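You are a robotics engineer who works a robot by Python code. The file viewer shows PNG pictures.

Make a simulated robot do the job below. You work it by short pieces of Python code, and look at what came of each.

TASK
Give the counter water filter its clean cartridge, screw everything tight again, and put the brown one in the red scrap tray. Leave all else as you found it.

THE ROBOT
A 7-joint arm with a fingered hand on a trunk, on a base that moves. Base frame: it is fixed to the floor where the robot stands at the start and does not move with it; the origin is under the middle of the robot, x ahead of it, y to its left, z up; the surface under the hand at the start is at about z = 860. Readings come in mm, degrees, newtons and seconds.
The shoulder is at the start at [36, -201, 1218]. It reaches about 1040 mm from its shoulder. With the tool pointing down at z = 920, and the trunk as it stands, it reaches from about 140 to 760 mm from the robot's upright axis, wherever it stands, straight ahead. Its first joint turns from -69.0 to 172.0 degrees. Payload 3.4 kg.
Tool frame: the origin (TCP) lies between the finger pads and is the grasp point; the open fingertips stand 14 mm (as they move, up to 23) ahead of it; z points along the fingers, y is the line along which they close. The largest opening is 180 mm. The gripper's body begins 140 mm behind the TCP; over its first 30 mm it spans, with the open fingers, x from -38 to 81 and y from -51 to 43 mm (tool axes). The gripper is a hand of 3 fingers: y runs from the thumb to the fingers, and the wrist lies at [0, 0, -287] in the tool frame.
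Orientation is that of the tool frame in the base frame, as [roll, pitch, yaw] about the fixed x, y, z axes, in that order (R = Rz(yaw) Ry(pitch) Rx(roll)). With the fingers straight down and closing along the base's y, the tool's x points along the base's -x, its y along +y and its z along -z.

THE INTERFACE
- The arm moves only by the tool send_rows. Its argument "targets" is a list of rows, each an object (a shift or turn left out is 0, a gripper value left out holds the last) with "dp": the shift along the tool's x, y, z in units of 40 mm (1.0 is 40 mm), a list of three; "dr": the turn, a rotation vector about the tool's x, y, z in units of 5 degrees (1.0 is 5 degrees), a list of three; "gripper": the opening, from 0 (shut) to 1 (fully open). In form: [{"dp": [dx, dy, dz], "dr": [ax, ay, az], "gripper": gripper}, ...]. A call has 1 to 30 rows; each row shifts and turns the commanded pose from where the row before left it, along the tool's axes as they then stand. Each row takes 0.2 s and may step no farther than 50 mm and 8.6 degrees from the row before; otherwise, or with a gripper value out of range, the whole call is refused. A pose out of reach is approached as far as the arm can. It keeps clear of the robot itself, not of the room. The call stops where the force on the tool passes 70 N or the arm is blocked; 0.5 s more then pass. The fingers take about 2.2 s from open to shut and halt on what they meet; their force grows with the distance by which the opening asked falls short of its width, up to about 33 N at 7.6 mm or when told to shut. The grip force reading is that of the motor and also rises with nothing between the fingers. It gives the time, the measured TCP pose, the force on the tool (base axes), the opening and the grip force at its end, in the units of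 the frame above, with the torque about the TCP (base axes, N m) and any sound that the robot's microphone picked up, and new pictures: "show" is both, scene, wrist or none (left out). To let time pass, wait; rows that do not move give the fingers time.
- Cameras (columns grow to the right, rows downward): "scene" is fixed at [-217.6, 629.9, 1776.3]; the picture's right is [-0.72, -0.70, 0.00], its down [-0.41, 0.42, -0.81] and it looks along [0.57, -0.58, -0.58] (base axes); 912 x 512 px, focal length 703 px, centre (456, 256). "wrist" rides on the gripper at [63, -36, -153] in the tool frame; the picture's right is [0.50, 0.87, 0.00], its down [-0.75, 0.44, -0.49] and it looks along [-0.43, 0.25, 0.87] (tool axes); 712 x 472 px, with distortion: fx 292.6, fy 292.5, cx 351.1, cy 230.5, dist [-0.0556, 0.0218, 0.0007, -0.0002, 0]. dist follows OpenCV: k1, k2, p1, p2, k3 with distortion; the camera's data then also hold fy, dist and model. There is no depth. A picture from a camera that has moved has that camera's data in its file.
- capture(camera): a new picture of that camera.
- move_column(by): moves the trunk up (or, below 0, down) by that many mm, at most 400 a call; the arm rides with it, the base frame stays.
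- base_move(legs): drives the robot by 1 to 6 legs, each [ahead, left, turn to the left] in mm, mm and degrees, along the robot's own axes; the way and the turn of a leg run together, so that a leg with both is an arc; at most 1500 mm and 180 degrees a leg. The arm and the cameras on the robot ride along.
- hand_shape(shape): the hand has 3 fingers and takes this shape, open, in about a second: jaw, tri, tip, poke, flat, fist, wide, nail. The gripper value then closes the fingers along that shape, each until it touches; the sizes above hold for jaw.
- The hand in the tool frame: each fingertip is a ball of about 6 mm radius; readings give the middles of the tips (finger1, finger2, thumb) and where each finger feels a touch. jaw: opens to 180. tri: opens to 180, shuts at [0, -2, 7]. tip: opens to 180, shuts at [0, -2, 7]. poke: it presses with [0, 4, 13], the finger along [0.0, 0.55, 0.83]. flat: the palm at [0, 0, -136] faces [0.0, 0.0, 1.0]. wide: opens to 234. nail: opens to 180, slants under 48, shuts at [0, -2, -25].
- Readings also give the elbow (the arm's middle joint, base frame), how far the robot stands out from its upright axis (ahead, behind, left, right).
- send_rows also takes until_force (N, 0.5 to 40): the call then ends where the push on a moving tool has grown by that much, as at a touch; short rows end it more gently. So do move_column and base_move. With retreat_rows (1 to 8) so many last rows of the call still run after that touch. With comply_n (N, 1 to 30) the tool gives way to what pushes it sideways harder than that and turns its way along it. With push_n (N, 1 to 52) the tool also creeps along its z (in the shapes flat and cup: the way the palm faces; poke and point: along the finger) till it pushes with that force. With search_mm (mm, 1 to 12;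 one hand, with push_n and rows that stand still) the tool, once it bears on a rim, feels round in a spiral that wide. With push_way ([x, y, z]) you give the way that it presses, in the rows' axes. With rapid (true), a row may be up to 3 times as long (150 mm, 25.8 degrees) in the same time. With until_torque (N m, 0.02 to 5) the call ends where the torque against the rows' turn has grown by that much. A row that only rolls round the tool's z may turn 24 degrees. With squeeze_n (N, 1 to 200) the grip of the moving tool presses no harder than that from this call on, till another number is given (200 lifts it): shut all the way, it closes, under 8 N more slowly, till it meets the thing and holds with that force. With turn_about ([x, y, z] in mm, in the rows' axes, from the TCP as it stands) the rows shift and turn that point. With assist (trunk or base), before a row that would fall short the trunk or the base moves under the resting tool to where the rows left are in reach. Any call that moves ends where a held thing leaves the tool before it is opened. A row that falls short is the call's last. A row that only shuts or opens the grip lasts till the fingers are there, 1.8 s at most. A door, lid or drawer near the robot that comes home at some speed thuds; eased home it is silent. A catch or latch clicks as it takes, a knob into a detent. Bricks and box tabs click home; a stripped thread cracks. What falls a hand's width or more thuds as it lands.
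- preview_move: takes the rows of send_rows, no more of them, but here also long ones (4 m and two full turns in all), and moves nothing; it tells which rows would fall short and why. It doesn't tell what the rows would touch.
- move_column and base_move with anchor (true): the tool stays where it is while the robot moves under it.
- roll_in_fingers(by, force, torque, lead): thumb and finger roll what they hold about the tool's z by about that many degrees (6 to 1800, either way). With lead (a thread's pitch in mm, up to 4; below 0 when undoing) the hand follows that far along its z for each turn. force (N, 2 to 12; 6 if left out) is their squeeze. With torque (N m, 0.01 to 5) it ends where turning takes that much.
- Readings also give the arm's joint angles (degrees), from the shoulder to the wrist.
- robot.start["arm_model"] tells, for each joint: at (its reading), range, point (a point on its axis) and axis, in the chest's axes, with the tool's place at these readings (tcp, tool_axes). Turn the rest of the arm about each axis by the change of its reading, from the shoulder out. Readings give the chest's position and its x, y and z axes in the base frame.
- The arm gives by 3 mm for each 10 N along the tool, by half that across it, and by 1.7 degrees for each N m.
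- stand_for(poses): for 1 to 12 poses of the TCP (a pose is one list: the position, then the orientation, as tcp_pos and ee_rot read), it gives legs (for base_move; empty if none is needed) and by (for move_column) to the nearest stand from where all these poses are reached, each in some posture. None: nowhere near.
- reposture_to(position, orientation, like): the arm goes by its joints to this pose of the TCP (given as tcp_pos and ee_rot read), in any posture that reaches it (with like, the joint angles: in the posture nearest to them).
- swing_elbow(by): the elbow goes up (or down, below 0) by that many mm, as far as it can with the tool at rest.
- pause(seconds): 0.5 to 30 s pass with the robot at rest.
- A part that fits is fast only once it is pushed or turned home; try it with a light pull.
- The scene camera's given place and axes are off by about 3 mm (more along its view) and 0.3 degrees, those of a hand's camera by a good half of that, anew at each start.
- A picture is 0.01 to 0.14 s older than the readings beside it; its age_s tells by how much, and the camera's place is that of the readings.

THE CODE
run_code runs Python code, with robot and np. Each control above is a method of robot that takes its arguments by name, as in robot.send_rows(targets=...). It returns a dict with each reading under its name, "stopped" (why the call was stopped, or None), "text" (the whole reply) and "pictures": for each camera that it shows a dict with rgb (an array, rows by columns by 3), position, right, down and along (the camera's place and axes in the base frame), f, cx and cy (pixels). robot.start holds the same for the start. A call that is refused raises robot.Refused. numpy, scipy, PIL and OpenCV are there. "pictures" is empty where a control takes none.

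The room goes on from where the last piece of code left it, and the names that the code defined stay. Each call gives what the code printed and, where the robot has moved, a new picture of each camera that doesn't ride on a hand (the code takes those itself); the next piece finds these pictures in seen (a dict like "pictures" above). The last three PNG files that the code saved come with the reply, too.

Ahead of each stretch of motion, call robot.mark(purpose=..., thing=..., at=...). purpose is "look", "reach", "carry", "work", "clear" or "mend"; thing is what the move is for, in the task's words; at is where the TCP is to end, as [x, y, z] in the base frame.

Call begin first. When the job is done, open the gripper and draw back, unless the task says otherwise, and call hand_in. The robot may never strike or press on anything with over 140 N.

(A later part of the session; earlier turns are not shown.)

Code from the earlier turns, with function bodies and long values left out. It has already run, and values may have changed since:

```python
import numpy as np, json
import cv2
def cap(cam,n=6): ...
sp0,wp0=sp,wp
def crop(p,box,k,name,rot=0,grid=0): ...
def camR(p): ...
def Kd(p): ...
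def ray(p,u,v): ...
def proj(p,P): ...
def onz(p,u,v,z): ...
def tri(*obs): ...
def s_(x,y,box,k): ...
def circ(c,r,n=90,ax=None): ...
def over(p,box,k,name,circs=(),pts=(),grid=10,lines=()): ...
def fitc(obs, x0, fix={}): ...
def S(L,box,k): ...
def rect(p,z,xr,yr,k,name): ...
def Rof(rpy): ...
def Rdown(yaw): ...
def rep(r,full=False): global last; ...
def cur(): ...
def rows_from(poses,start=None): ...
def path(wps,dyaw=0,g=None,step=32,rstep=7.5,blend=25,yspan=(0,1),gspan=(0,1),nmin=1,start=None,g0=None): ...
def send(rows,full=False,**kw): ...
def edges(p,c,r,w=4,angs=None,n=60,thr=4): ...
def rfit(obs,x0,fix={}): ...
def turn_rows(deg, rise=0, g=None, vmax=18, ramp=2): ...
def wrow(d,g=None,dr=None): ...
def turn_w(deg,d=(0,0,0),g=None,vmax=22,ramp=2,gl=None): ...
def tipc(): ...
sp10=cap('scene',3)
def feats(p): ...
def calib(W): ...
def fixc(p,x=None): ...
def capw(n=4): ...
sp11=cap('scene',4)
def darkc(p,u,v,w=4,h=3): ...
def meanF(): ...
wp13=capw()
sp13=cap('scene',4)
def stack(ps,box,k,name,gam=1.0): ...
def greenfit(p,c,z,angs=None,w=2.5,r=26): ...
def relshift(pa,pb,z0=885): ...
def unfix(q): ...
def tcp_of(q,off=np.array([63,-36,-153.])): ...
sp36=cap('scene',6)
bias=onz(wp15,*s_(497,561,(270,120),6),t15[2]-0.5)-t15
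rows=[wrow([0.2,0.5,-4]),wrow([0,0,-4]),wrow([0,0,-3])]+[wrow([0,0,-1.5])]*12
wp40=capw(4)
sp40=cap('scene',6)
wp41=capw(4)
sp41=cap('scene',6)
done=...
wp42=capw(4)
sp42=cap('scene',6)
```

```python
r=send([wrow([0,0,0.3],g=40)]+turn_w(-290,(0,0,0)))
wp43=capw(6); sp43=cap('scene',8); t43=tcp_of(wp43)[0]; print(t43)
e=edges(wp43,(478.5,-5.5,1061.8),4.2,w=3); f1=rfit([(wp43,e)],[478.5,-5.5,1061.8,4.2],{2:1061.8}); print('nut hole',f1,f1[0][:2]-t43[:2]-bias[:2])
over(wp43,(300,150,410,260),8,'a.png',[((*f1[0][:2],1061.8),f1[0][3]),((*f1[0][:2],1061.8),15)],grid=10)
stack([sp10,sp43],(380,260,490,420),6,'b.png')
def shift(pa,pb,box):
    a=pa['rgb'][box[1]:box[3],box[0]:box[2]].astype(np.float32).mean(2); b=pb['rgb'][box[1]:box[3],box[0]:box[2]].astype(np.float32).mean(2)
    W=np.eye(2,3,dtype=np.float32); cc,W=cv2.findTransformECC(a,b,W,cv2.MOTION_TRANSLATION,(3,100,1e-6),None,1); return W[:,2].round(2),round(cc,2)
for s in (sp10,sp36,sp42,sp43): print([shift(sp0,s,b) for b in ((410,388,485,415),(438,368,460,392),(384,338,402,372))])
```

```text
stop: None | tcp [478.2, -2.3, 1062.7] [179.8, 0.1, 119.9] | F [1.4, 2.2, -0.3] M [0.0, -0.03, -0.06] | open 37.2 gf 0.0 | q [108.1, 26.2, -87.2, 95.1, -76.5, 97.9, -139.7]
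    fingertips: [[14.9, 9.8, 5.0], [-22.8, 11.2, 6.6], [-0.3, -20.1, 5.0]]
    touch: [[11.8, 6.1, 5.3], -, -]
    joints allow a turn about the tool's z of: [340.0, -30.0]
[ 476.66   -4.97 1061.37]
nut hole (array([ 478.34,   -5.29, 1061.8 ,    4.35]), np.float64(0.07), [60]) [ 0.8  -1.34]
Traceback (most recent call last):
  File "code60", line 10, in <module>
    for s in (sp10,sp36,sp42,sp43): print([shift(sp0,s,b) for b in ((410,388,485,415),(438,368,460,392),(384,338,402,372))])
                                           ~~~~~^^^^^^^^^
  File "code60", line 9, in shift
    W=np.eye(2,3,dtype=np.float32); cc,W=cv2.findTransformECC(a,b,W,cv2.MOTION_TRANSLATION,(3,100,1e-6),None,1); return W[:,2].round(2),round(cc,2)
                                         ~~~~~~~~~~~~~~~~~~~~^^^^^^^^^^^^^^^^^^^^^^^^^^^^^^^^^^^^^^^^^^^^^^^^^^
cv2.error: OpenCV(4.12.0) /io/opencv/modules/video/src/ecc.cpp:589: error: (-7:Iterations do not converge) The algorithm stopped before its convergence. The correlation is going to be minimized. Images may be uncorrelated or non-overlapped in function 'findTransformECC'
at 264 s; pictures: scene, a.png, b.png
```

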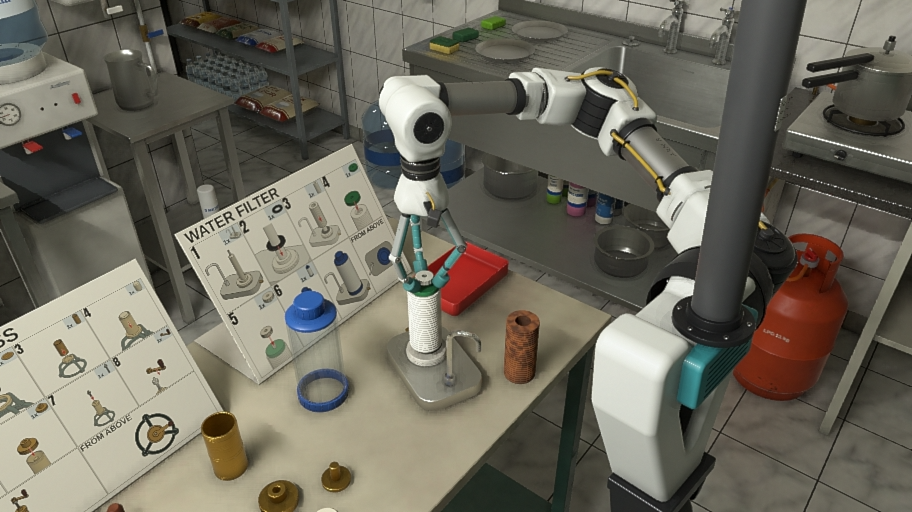

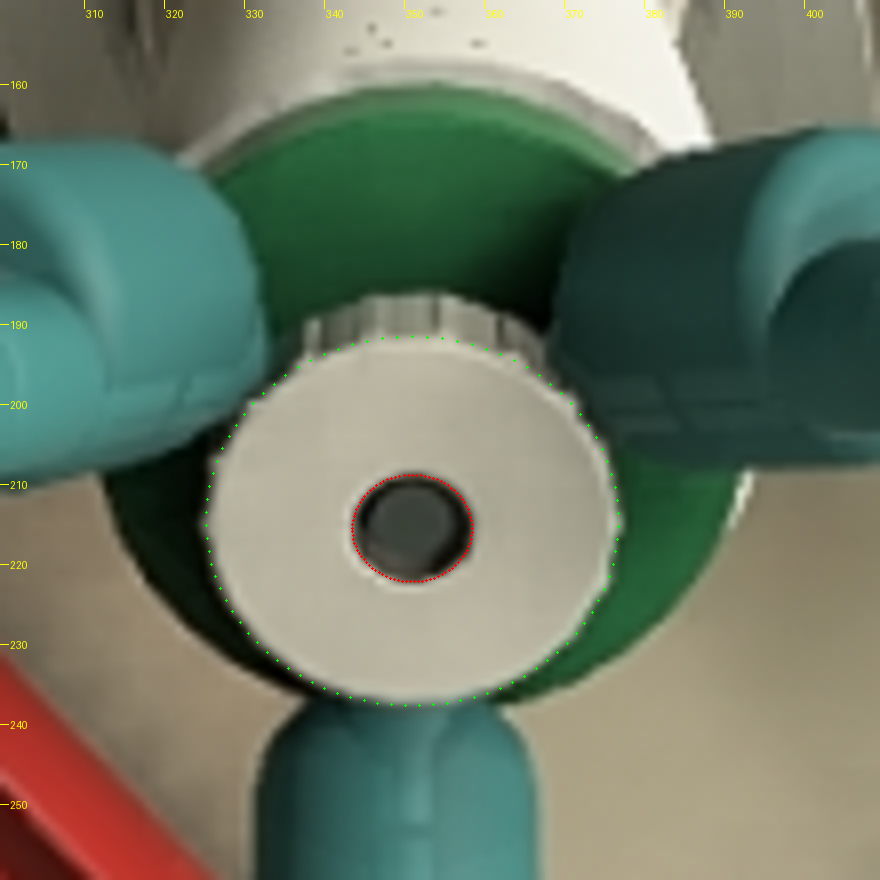

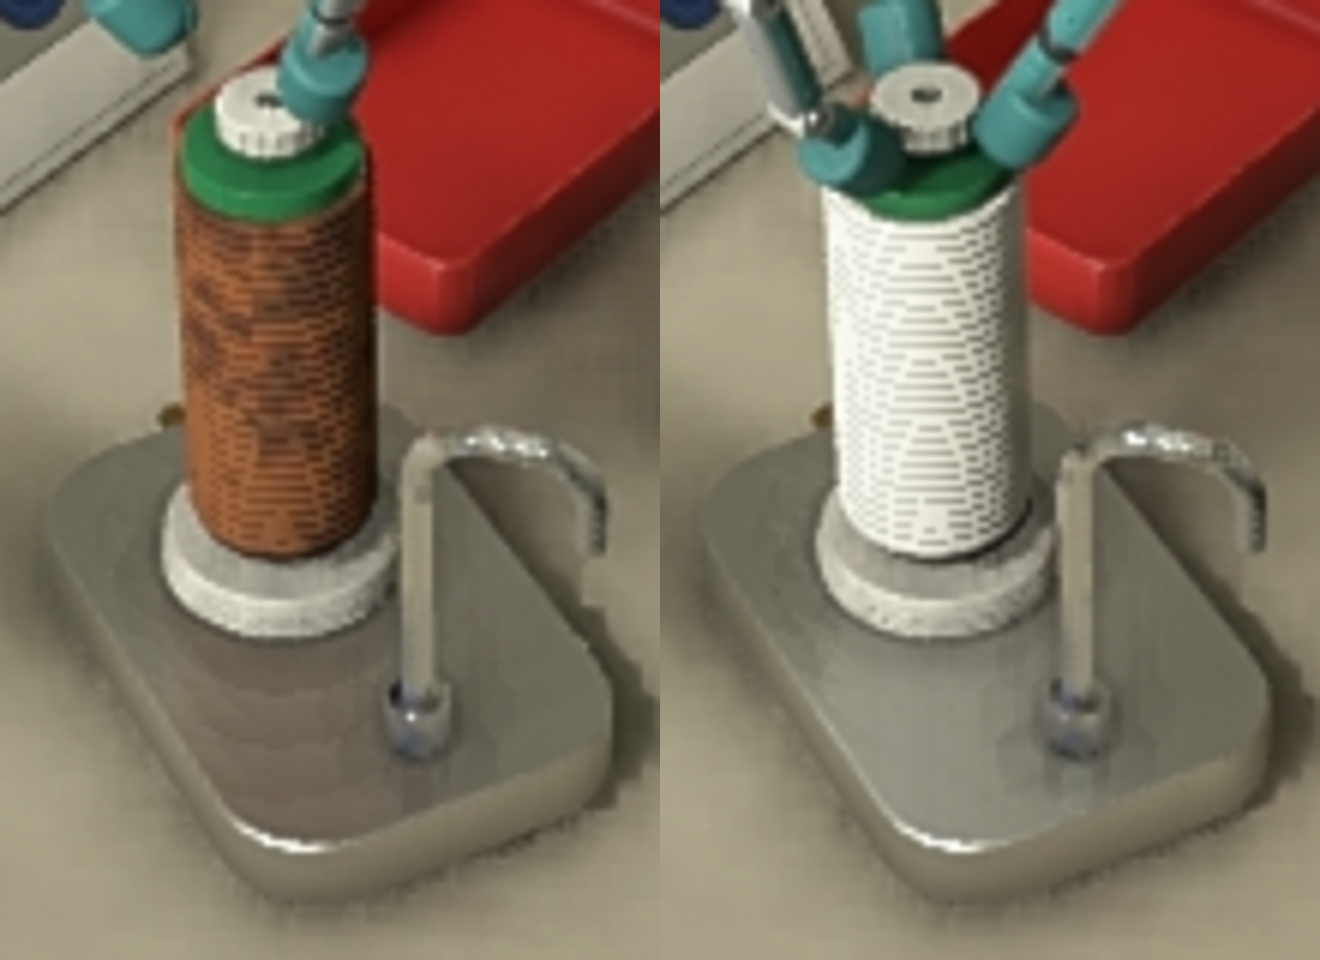

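```python
r=send([wrow([0.8,-1.2,0.3],g=52),{}]); print(tipc())
r=send([{'gripper':36/180},{'gripper':24/180},{},{}]); print(tipc())
wp44=capw(4); sp44=cap('scene',8); print(tcp_of(wp44),darkc(sp44,424,275,4,2))
stack([wp43,wp44],(305,150,400,250),7,'a.png')
```

```text
stop: None | tcp [478.9, -5.6, 1063.1] [179.8, 0.0, 119.7] | F [0.3, 0.3, 0.5] M [0.01, 0.01, -0.01] | open 52.9 gf 0.1 | q [108.1, 26.3, -87.3, 95.1, -76.6, 97.9, -139.7]
    fingertips: [[27.9, 16.0, 7.3], [-28.3, 16.4, 7.0], [-0.6, -32.1, 7.2]]
    joints allow a turn about the tool's z of: [340.0, -30.0]
(array([-0.31,  0.22]), np.float64(32.32498383002275))
stop: None | tcp [479.7, -4.1, 1061.0] [179.3, 0.2, 119.7] | F [2.2, 0.3, -1.1] M [0.15, -0.28, 0.04] | open 37.5 gf 33.2 | q [108.0, 26.5, -87.2, 95.7, -77.0, 97.5, -139.5]
    mean force: [2.16, 0.09, -1.07]
    fingertips: [[20.9, 12.4, 7.0], [-21.7, 11.2, 6.9], [-1.2, -16.1, 4.4]]
    touch: [[22.4, 11.8, 13.7], [-21.4, 11.4, 13.9], [0.3, -12.9, 3.7]]
    joints allow a turn about the tool's z of: [340.0, -30.0]
(array([-0.24,  5.97]), np.float64(22.091970184468632))
(array([ 478.15,   -5.39, 1061.61]), array([179.27,   0.22, 119.73])) (np.float64(423.82564636802726), np.float64(275.42058907093474))
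at 274 s; pictures: scene, a.png
```

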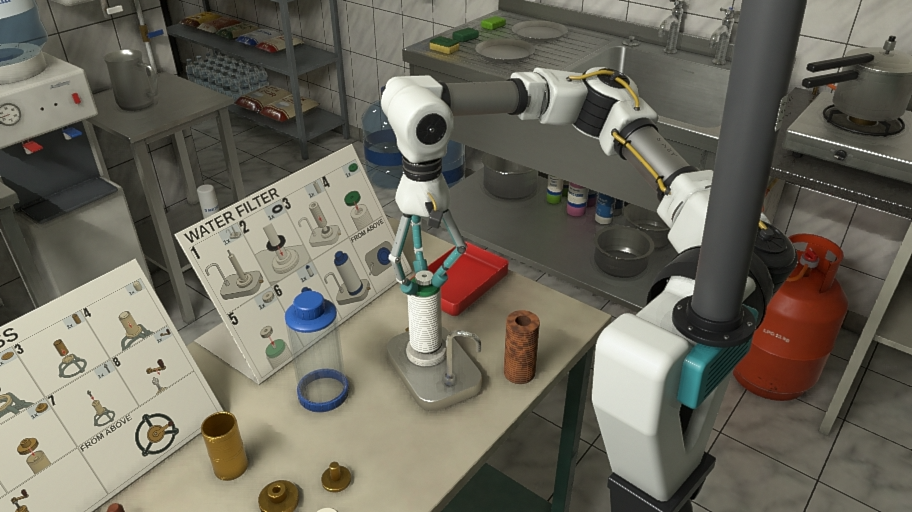

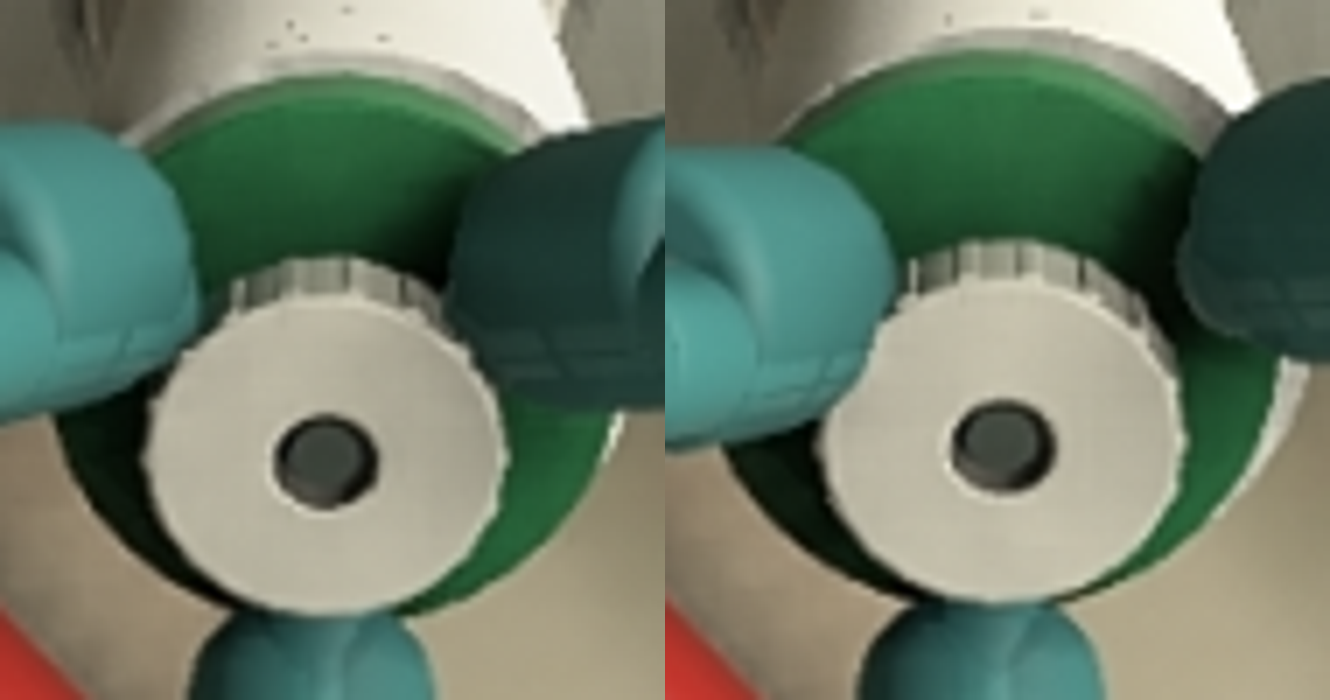

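```python
robot.mark(purpose='mend',thing='cartridge nut',at=[478.8,-5.3,1065])
r=send([{'gripper':46/180},wrow([0,0,2.5]),{'gripper':35/180},{'gripper':24/180},{},{}]); print(tipc())
wp44=capw(4); sp44=cap('scene',8); print(tcp_of(wp44),darkc(sp44,424,275,4,2))
stack([wp43,wp44],(305,150,400,250),7,'a.png'); stack([sp11,sp44],(400,250,450,305),12,'b.png')
```

```text
stop: None | tcp [478.6, -6.2, 1063.0] [179.8, 0.2, 119.7] | F [0.0, -2.6, -0.3] M [0.01, 0.01, -0.01] | open 29.3 gf 23.5 | q [108.2, 26.4, -87.2, 95.1, -76.6, 98.0, -139.7]
    mean force: [-0.02, -0.84, -0.13]
    fingertips: [[15.9, 10.0, 6.2], [-15.9, 6.8, 6.2], [-1.0, -15.1, 5.7]]
    touch: [[14.3, 7.6, 6.1], [-13.1, 7.8, 6.1], [-0.2, -11.6, 5.2]]
    joints allow a turn about the tool's z of: [340.0, -30.0]
(array([0.64, 2.03]), np.float64(17.213225137815005))
(array([ 478.04,   -7.69, 1063.99]), array([179.76,   0.3 , 119.58])) (np.float64(423.8025483718735), np.float64(275.39471448796604))
at 277 s; pictures: scene, a.png, b.png
```

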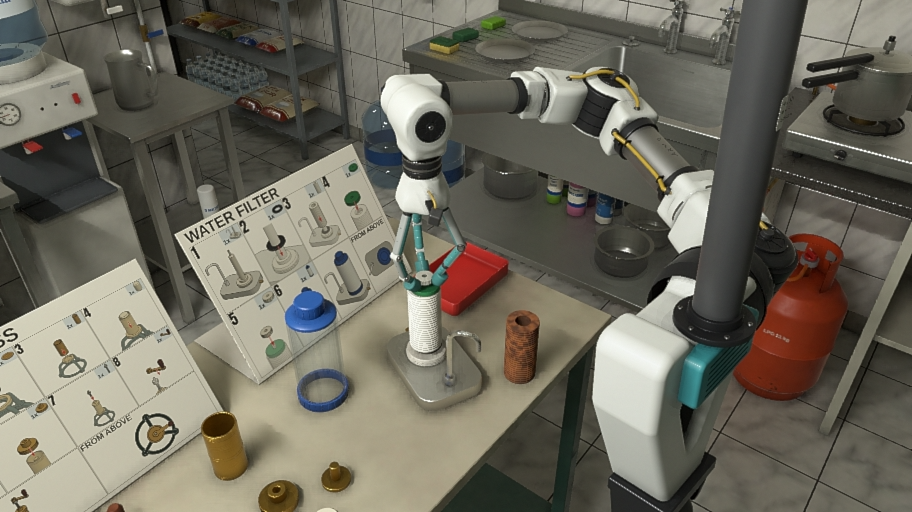

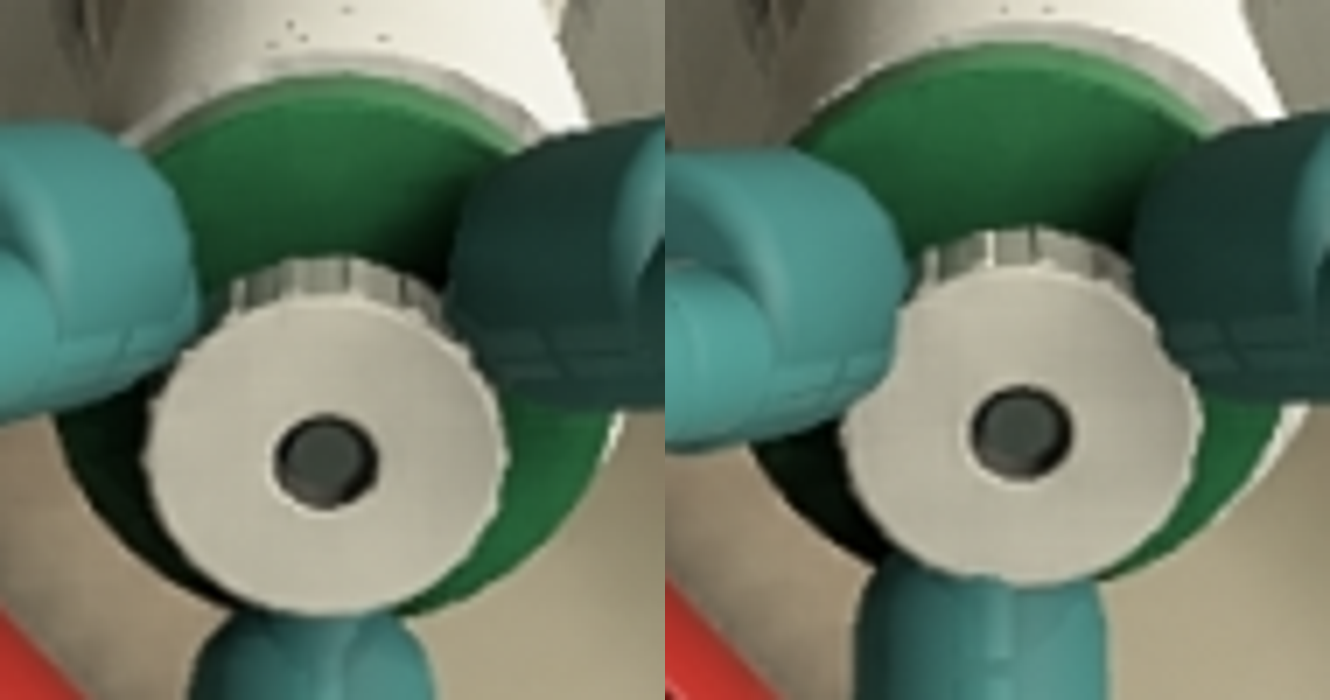

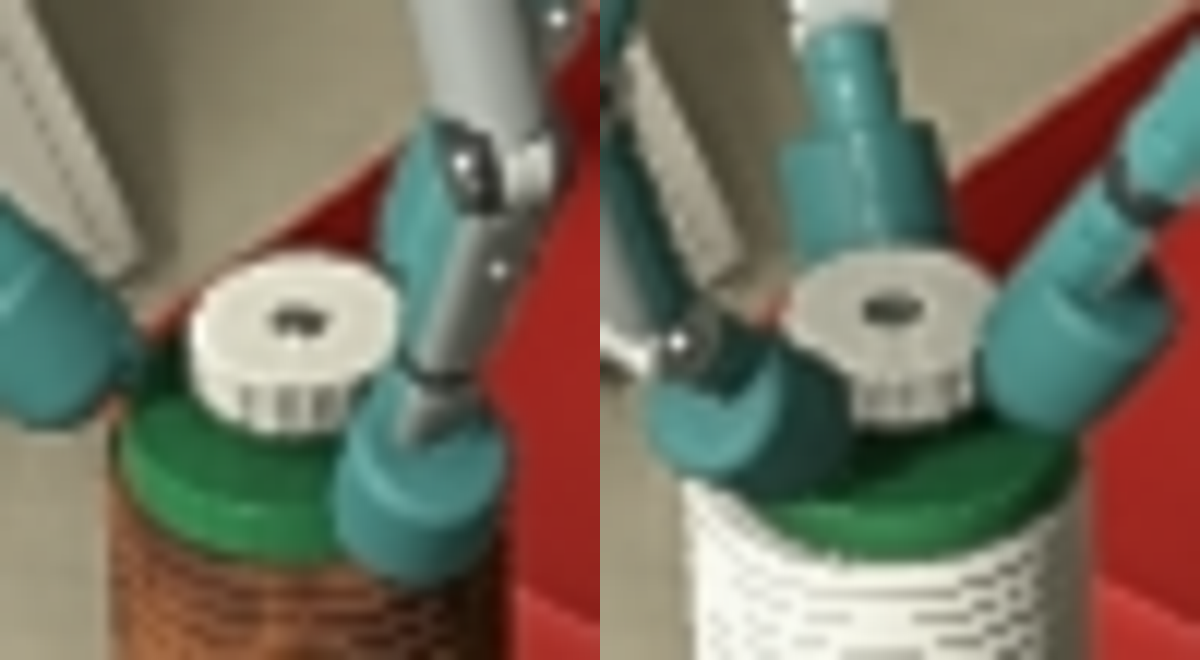

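```python
robot.mark(purpose='work',thing='cartridge nut (screw tight)',at=[479.5,-5,1063])
r=send(turn_rows(290,rise=-0.9,vmax=15)+[{},{}],until_torque=0.12,turn_about=[1.0,1.7,0]); print(tipc())
wp45=capw(4); sp45=cap('scene',8); print(tcp_of(wp45),darkc(sp45,424,275,4,2))
stack([wp44,wp45],(305,150,400,250),7,'a.png'); stack([sp11,sp45],(400,250,450,305),12,'b.png')
```

```text
stop: None | tcp [481.1, -5.7, 1062.6] [-179.9, 0.0, -169.9] | F [0.6, -1.6, -0.9] M [-0.03, 0.0, 0.0] | open 28.1 gf 18.3 | q [131.5, 22.7, -118.7, 95.9, -56.2, 77.1, 140.2]
    mean force: [0.22, -1.36, -0.52]
    fingertips: [[16.4, 9.4, 6.6], [-15.2, 8.3, 6.3], [0.6, -16.8, 5.9]]
    touch: [[14.1, 7.0, 5.8], [-12.4, 6.8, 5.3], [0.9, -12.4, 6.5]]
    joints allow a turn about the tool's z of: [50.0, -320.0]
(array([0.88, 0.9 ]), np.float64(17.699338668007165))
(array([ 480.89,   -6.4 , 1063.66]), array([-179.98,   -0.13, -170.07])) (np.float64(424.0674965421853), np.float64(275.8843706777317))
at 283 s; pictures: scene, a.png, b.png
```

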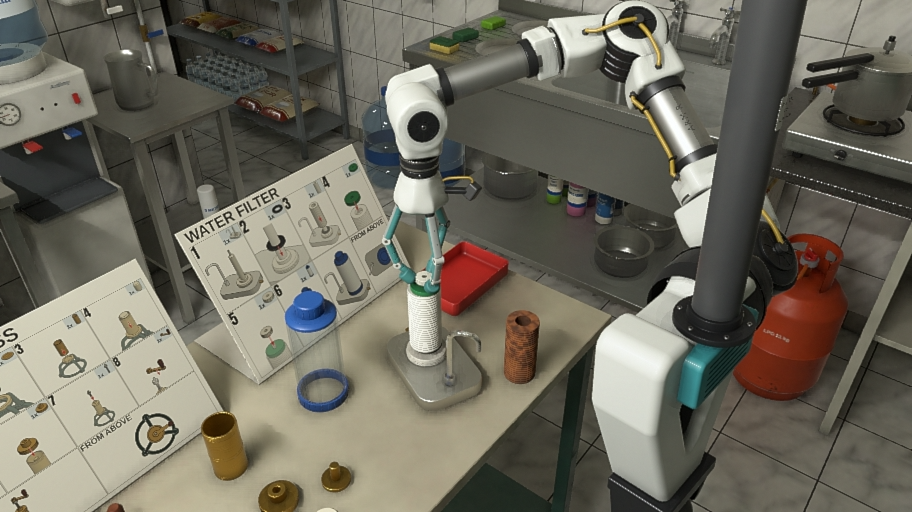

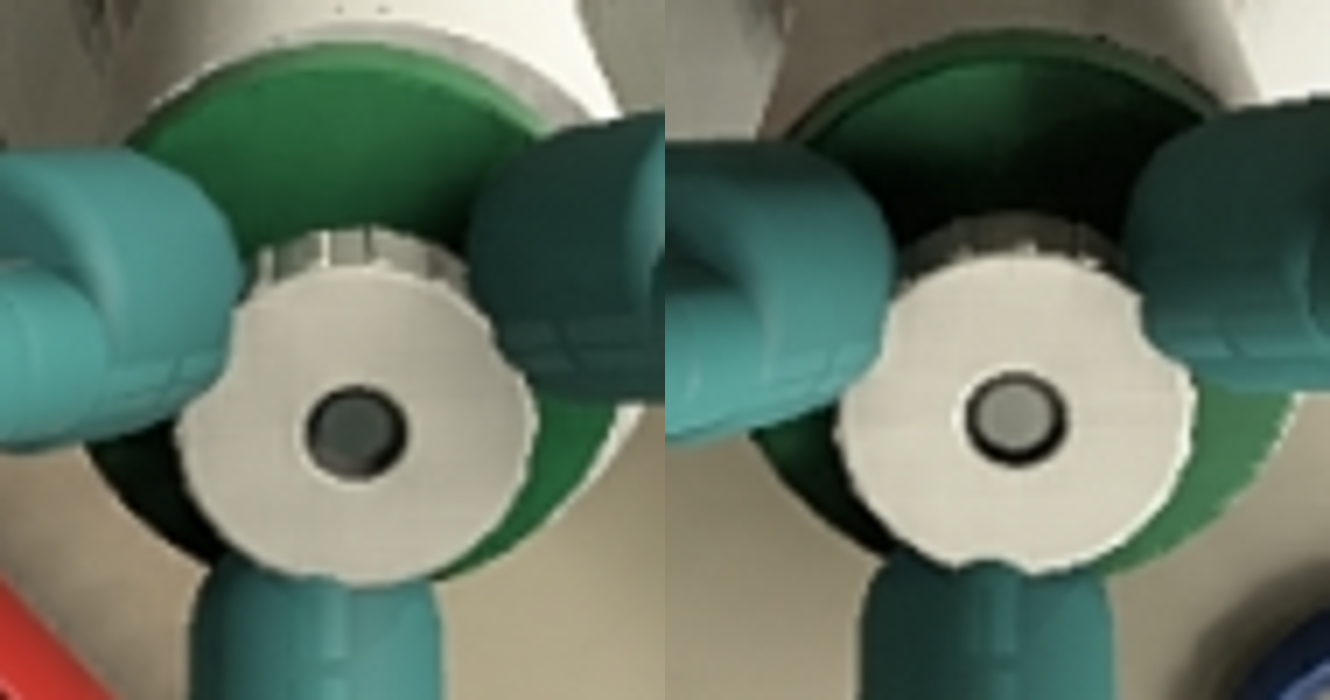

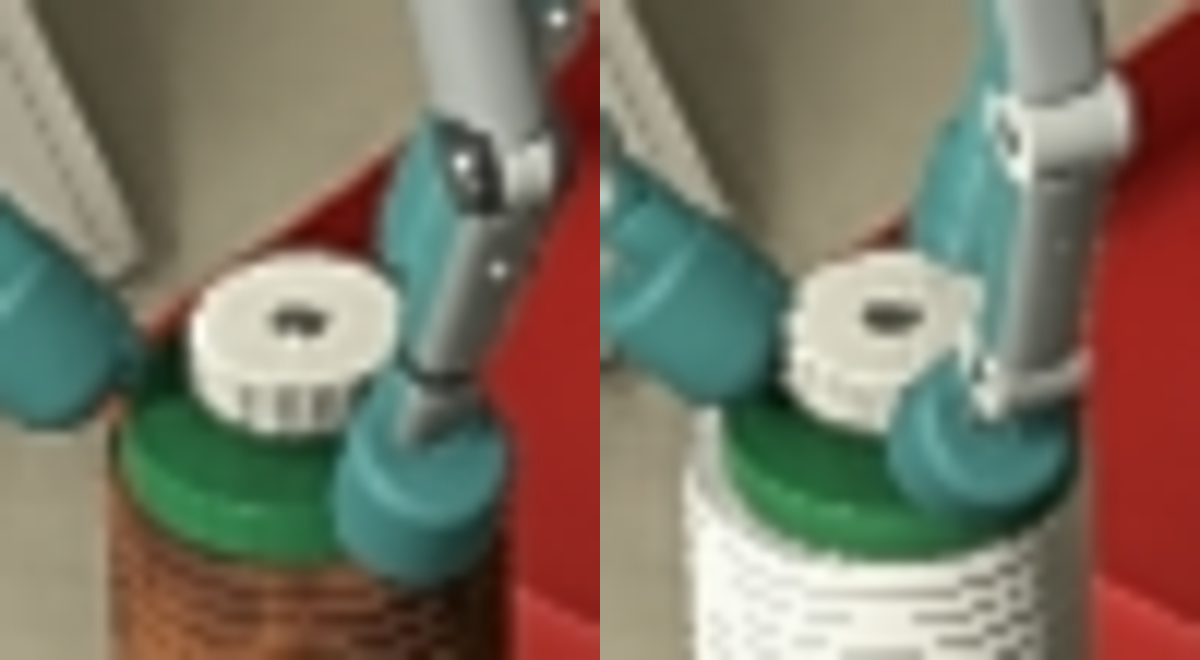

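```python
r=send([{'gripper':46/180}]+turn_w(-290,(-1.0,0.6,0.3))+[{'gripper':35/180},{'gripper':24/180},{}]); c,rr=tipc(); print(c,rr)
if rr<19.5 and np.linalg.norm(c)<3:
    r=send(turn_rows(290,rise=-0.5,vmax=10)[:30],until_torque=0.1,turn_about=[c[0]*0.7,c[1]*0.7,0]); print(tipc())
wp46=capw(4); sp46=cap('scene',8); print(tcp_of(wp46),darkc(sp46,424,275,4,2))
stack([wp45,wp46],(305,150,400,250),7,'a.png'); stack([sp11,sp46],(400,250,450,305),12,'b.png')
```

```text
stop: None | tcp [479.4, -3.6, 1065.8] [179.9, 0.3, 119.5] | F [-0.8, 1.2, 0.0] M [0.0, 0.01, 0.01] | open 27.8 gf 12.7 | q [107.8, 26.0, -86.3, 94.6, -76.8, 98.9, -139.5]
    mean force: [-0.39, 0.79, 0.0]
    fingertips: [[16.5, 8.6, 7.2], [-15.9, 8.5, 5.9], [0.2, -16.8, 5.6]]
    touch: [[11.8, 6.9, 8.2], [-12.9, 6.1, 6.1], [-0.6, -14.6, 6.2]]
    joints allow a turn about the tool's z of: [340.0, -30.0]
[0.32 1.05] 17.851516879739773
stop: stopped in row 29: the torque grew by the amount asked; the commanded pose is now the measured one | tcp [479.8, -3.7, 1065.6] [-179.9, -0.3, -144.4] | F [-2.8, 1.5, -0.5] M [0.01, 0.01, 0.06] | open 26.7 gf 9.7 | q [127.8, 23.9, -113.7, 95.4, -59.6, 80.4, 116.6]
    fingertips: [[13.9, 10.9, 6.8], [-15.2, 8.6, 5.9], [-0.3, -17.5, 5.8]]
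    touch: [[11.9, 7.6, 6.9], [-11.1, 7.2, 6.2], [0.2, -13.5, 5.6]]
    joints allow a turn about the tool's z of: [70.0, -290.0]
    stopped in row 29: the torque grew by the amount asked; the commanded pose is now the measured one
(array([0.12, 0.04]), np.float64(17.546288024285495))
(array([ 478.91,   -4.2 , 1064.27]), array([-180.  ,   -0.12, -144.31])) (np.float64(423.7147727272727), np.float64(275.9690340909091))
at 296 s; pictures: scene, a.png, b.png
```

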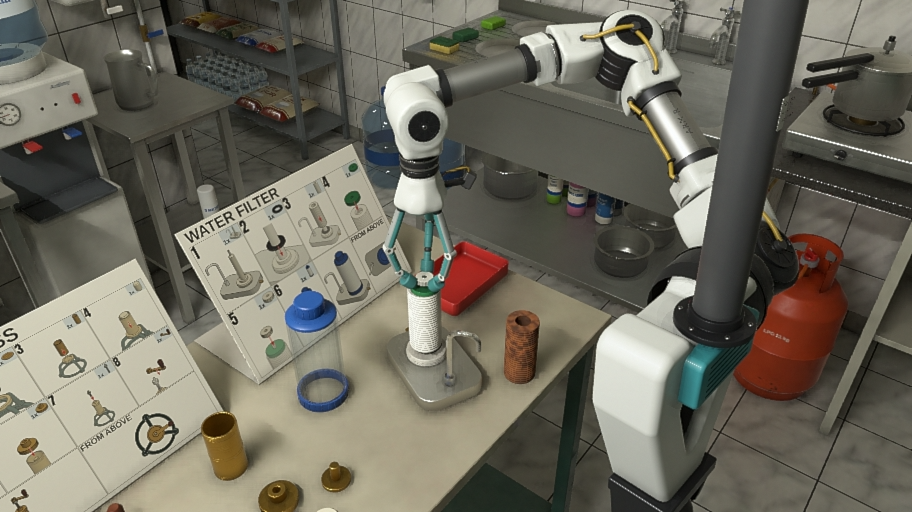

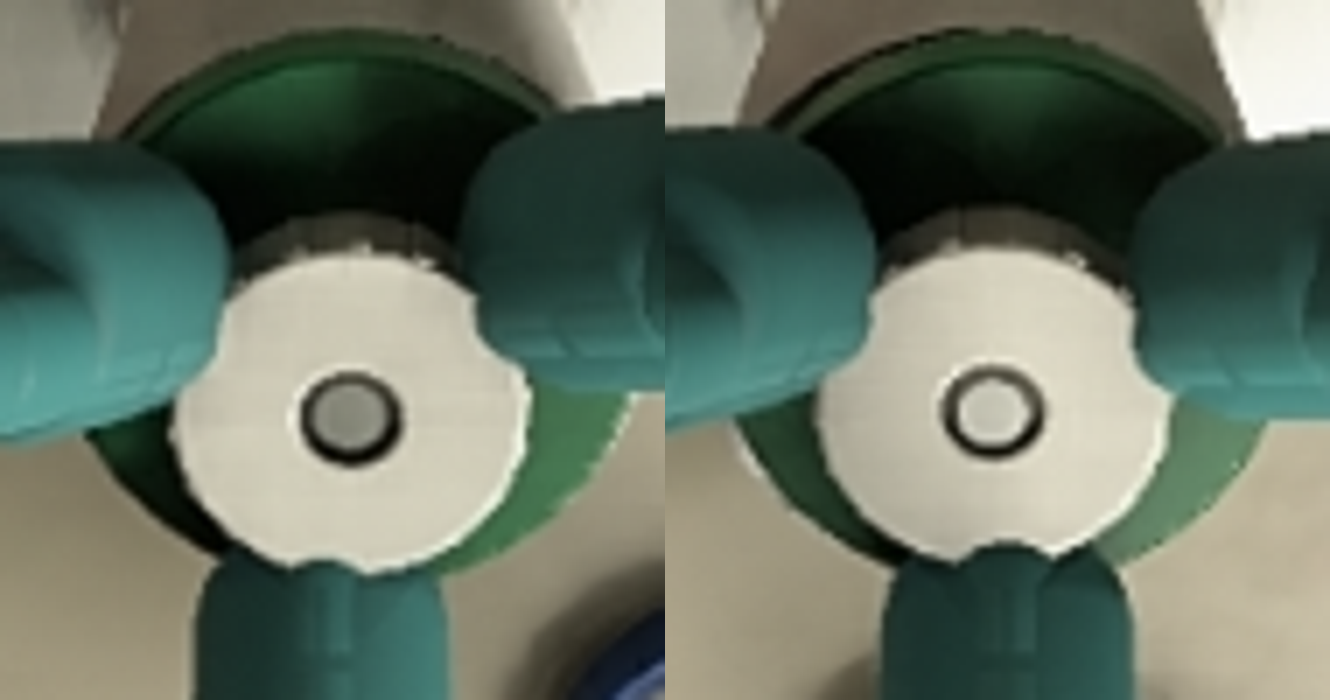

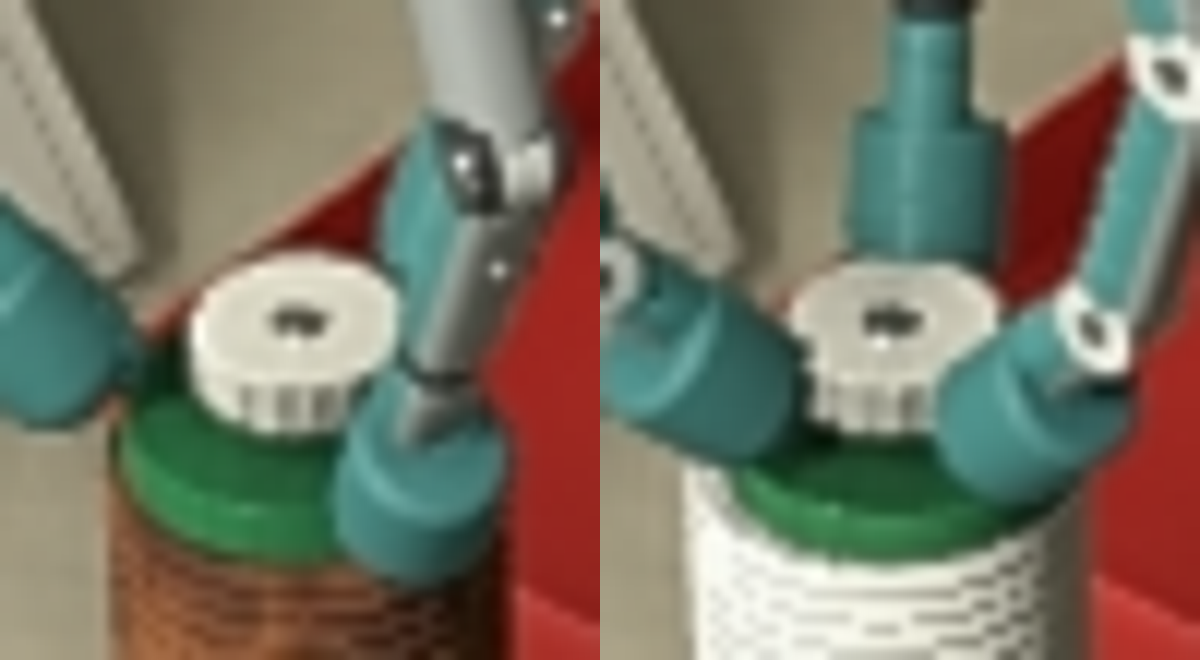

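```python
r=send([{'gripper':20/180}]+[{'dr':[0,0,0.6]}]*10,until_torque=0.22); print(tipc())
wp47=capw(4); sp47=cap('scene',8); print(tcp_of(wp47))
stack([wp46,wp47],(305,150,400,250),7,'a.png'); stack([sp46,sp47],(380,260,490,420),6,'b.png')
```

```text
stop: None | tcp [479.9, -3.8, 1064.0] [-179.9, -0.1, -173.8] | F [-0.8, 3.3, -0.4] M [0.03, 0.03, 0.24] | open 26.9 gf 31.1 | q [130.7, 23.1, -117.6, 95.9, -56.9, 77.6, 144.5]
    fingertips: [[15.1, 8.2, 6.0], [-12.6, 8.8, 5.9], [-0.3, -17.5, 5.8]]
    touch: [[12.9, 6.2, 5.9], [-10.1, 6.8, 5.9], [0.2, -15.9, 5.8]]
    joints allow a turn about the tool's z of: [40.0, -320.0]
(array([ 1.05, -0.84]), np.float64(16.71091466098432))
(array([ 480.59,   -2.94, 1064.69]), array([-179.95,    0.02, -173.79]))
at 300 s; pictures: scene, a.png, b.png
```

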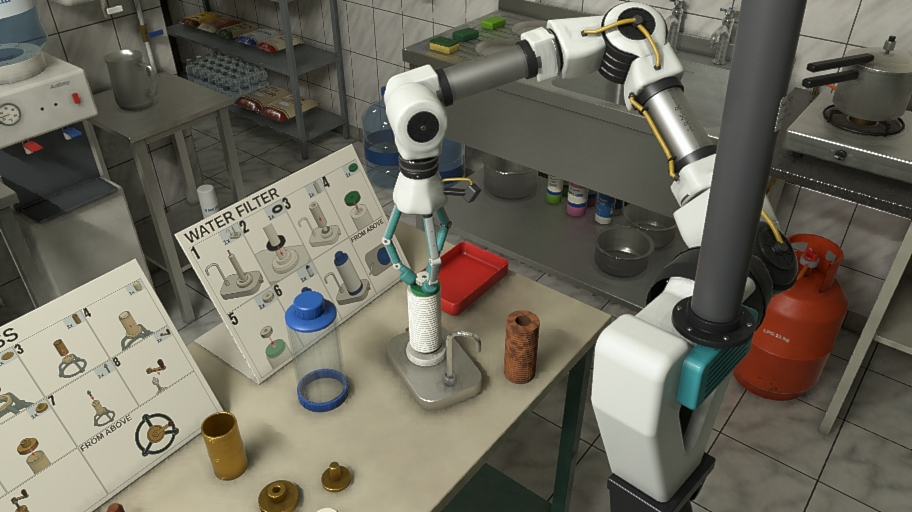

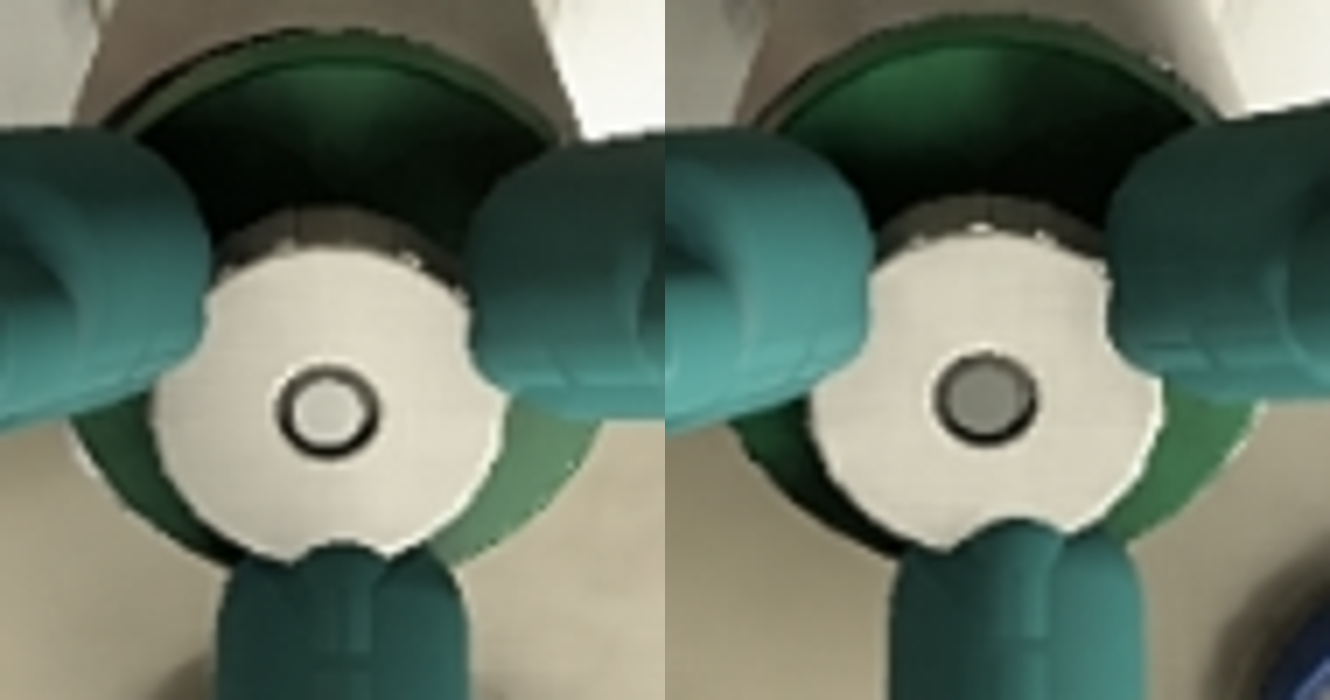

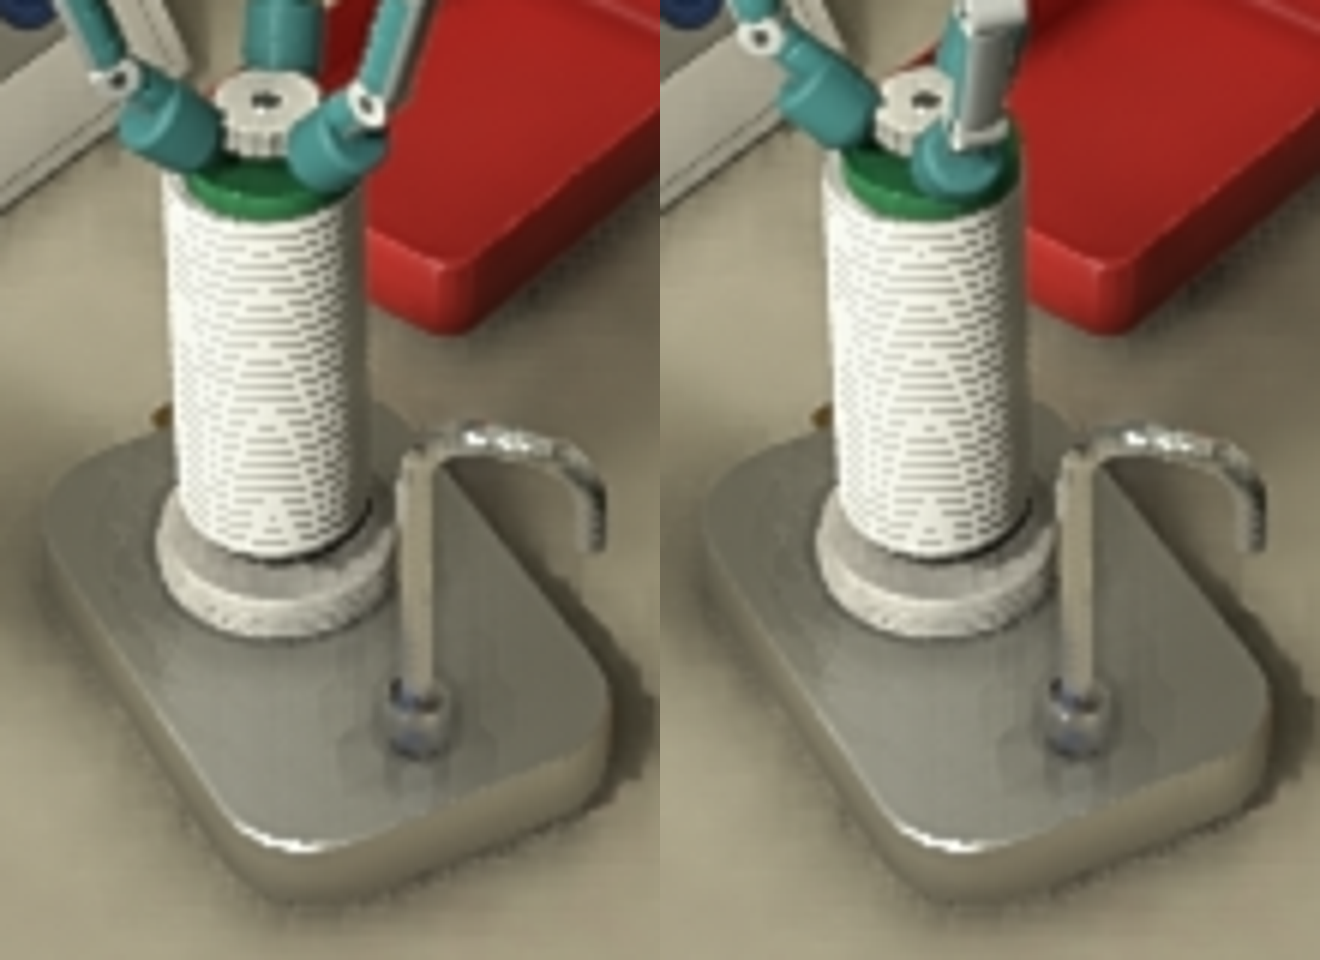

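```python
wp47=capw(10)
r=send([{'dr':[0,0,0.4]}]*3+[{},{},{}],until_torque=0.2); print(tipc())
wp48=capw(10); sp48=cap('scene',8)
stack([wp47,wp48],(318,170,385,240),11,'a.png',0.6); stack([sp47,sp48],(405,262,445,300),16,'b.png')
```

```text
stop: None | tcp [479.9, -3.6, 1063.9] [180.0, -0.1, -179.8] | F [-0.8, 4.2, -0.2] M [0.03, 0.03, 0.22] | open 27.4 gf 33.1 | q [131.3, 22.8, -118.5, 96.0, -56.3, 77.0, 150.2]
    mean force: [-1.38, 4.79, -0.15]
    fingertips: [[14.5, 8.0, 5.6], [-13.6, 8.5, 5.5], [-0.3, -20.0, 6.1]]
    touch: [[11.7, 5.9, 6.0], [-10.3, 6.3, 5.3], [-0.2, -16.7, 5.6]]
    joints allow a turn about the tool's z of: [40.0, -330.0]
(array([ 0.26, -2.38]), np.float64(17.623947509734418))
at 302 s; pictures: scene, a.png, b.png
```

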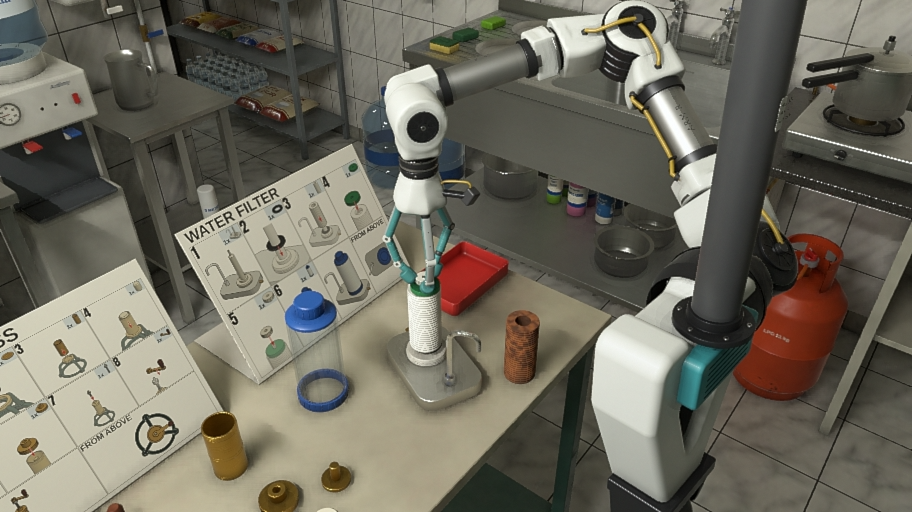

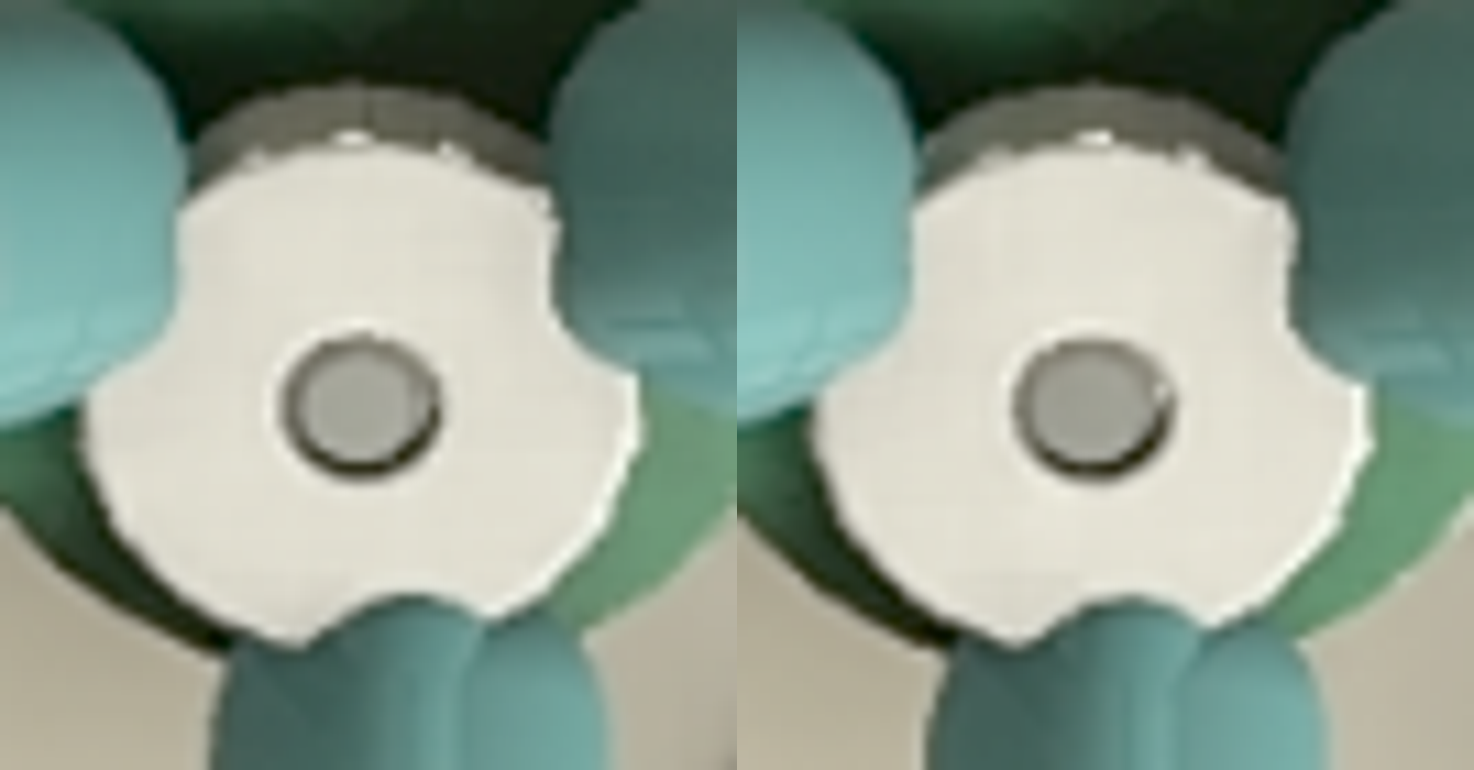

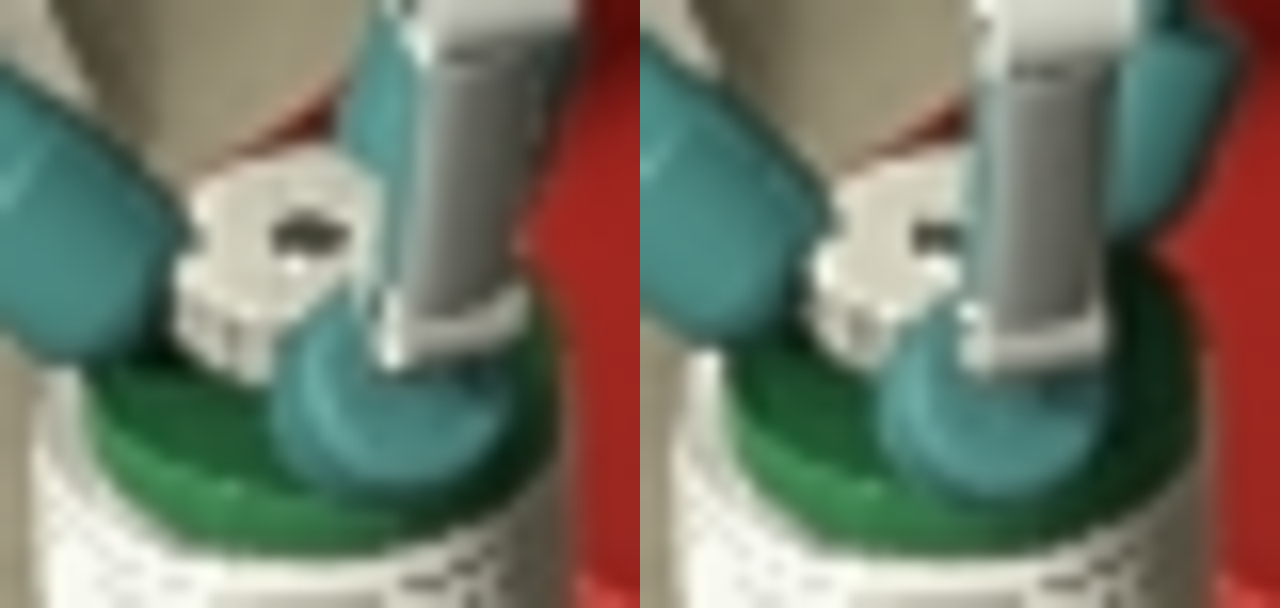

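```python
r=send([wrow([-0.3,0.6,0],dr=2)]+[{'dr':[0,0,0.5]}]*7+[{},{}],until_torque=0.16); print(tipc())
wp49=capw(10); sp49=cap('scene',8)
stack([wp48,wp49],(318,170,385,240),11,'a.png',0.6); stack([sp47,sp49],(380,260,490,420),6,'b.png')
```

```text
stop: None | tcp [481.1, -3.1, 1064.2] [179.9, -0.1, 160.8] | F [1.7, 4.9, -0.5] M [-0.02, 0.0, 0.27] | open 28.4 gf 33.0 | q [133.7, 21.8, -122.2, 96.2, -53.5, 74.3, 167.6]
    mean force: [1.65, 4.48, -0.09]
    fingertips: [[13.8, 6.5, 5.3], [-14.0, 7.2, 6.7], [0.3, -19.8, 6.2]]
    touch: [[12.2, 5.3, 5.9], [-11.7, 5.4, 6.8], [0.0, -16.5, 6.0]]
    joints allow a turn about the tool's z of: [20.0, -350.0]
(array([-0.34, -2.85]), np.float64(16.957828293267212))
at 304 s; pictures: scene, a.png, b.png
```

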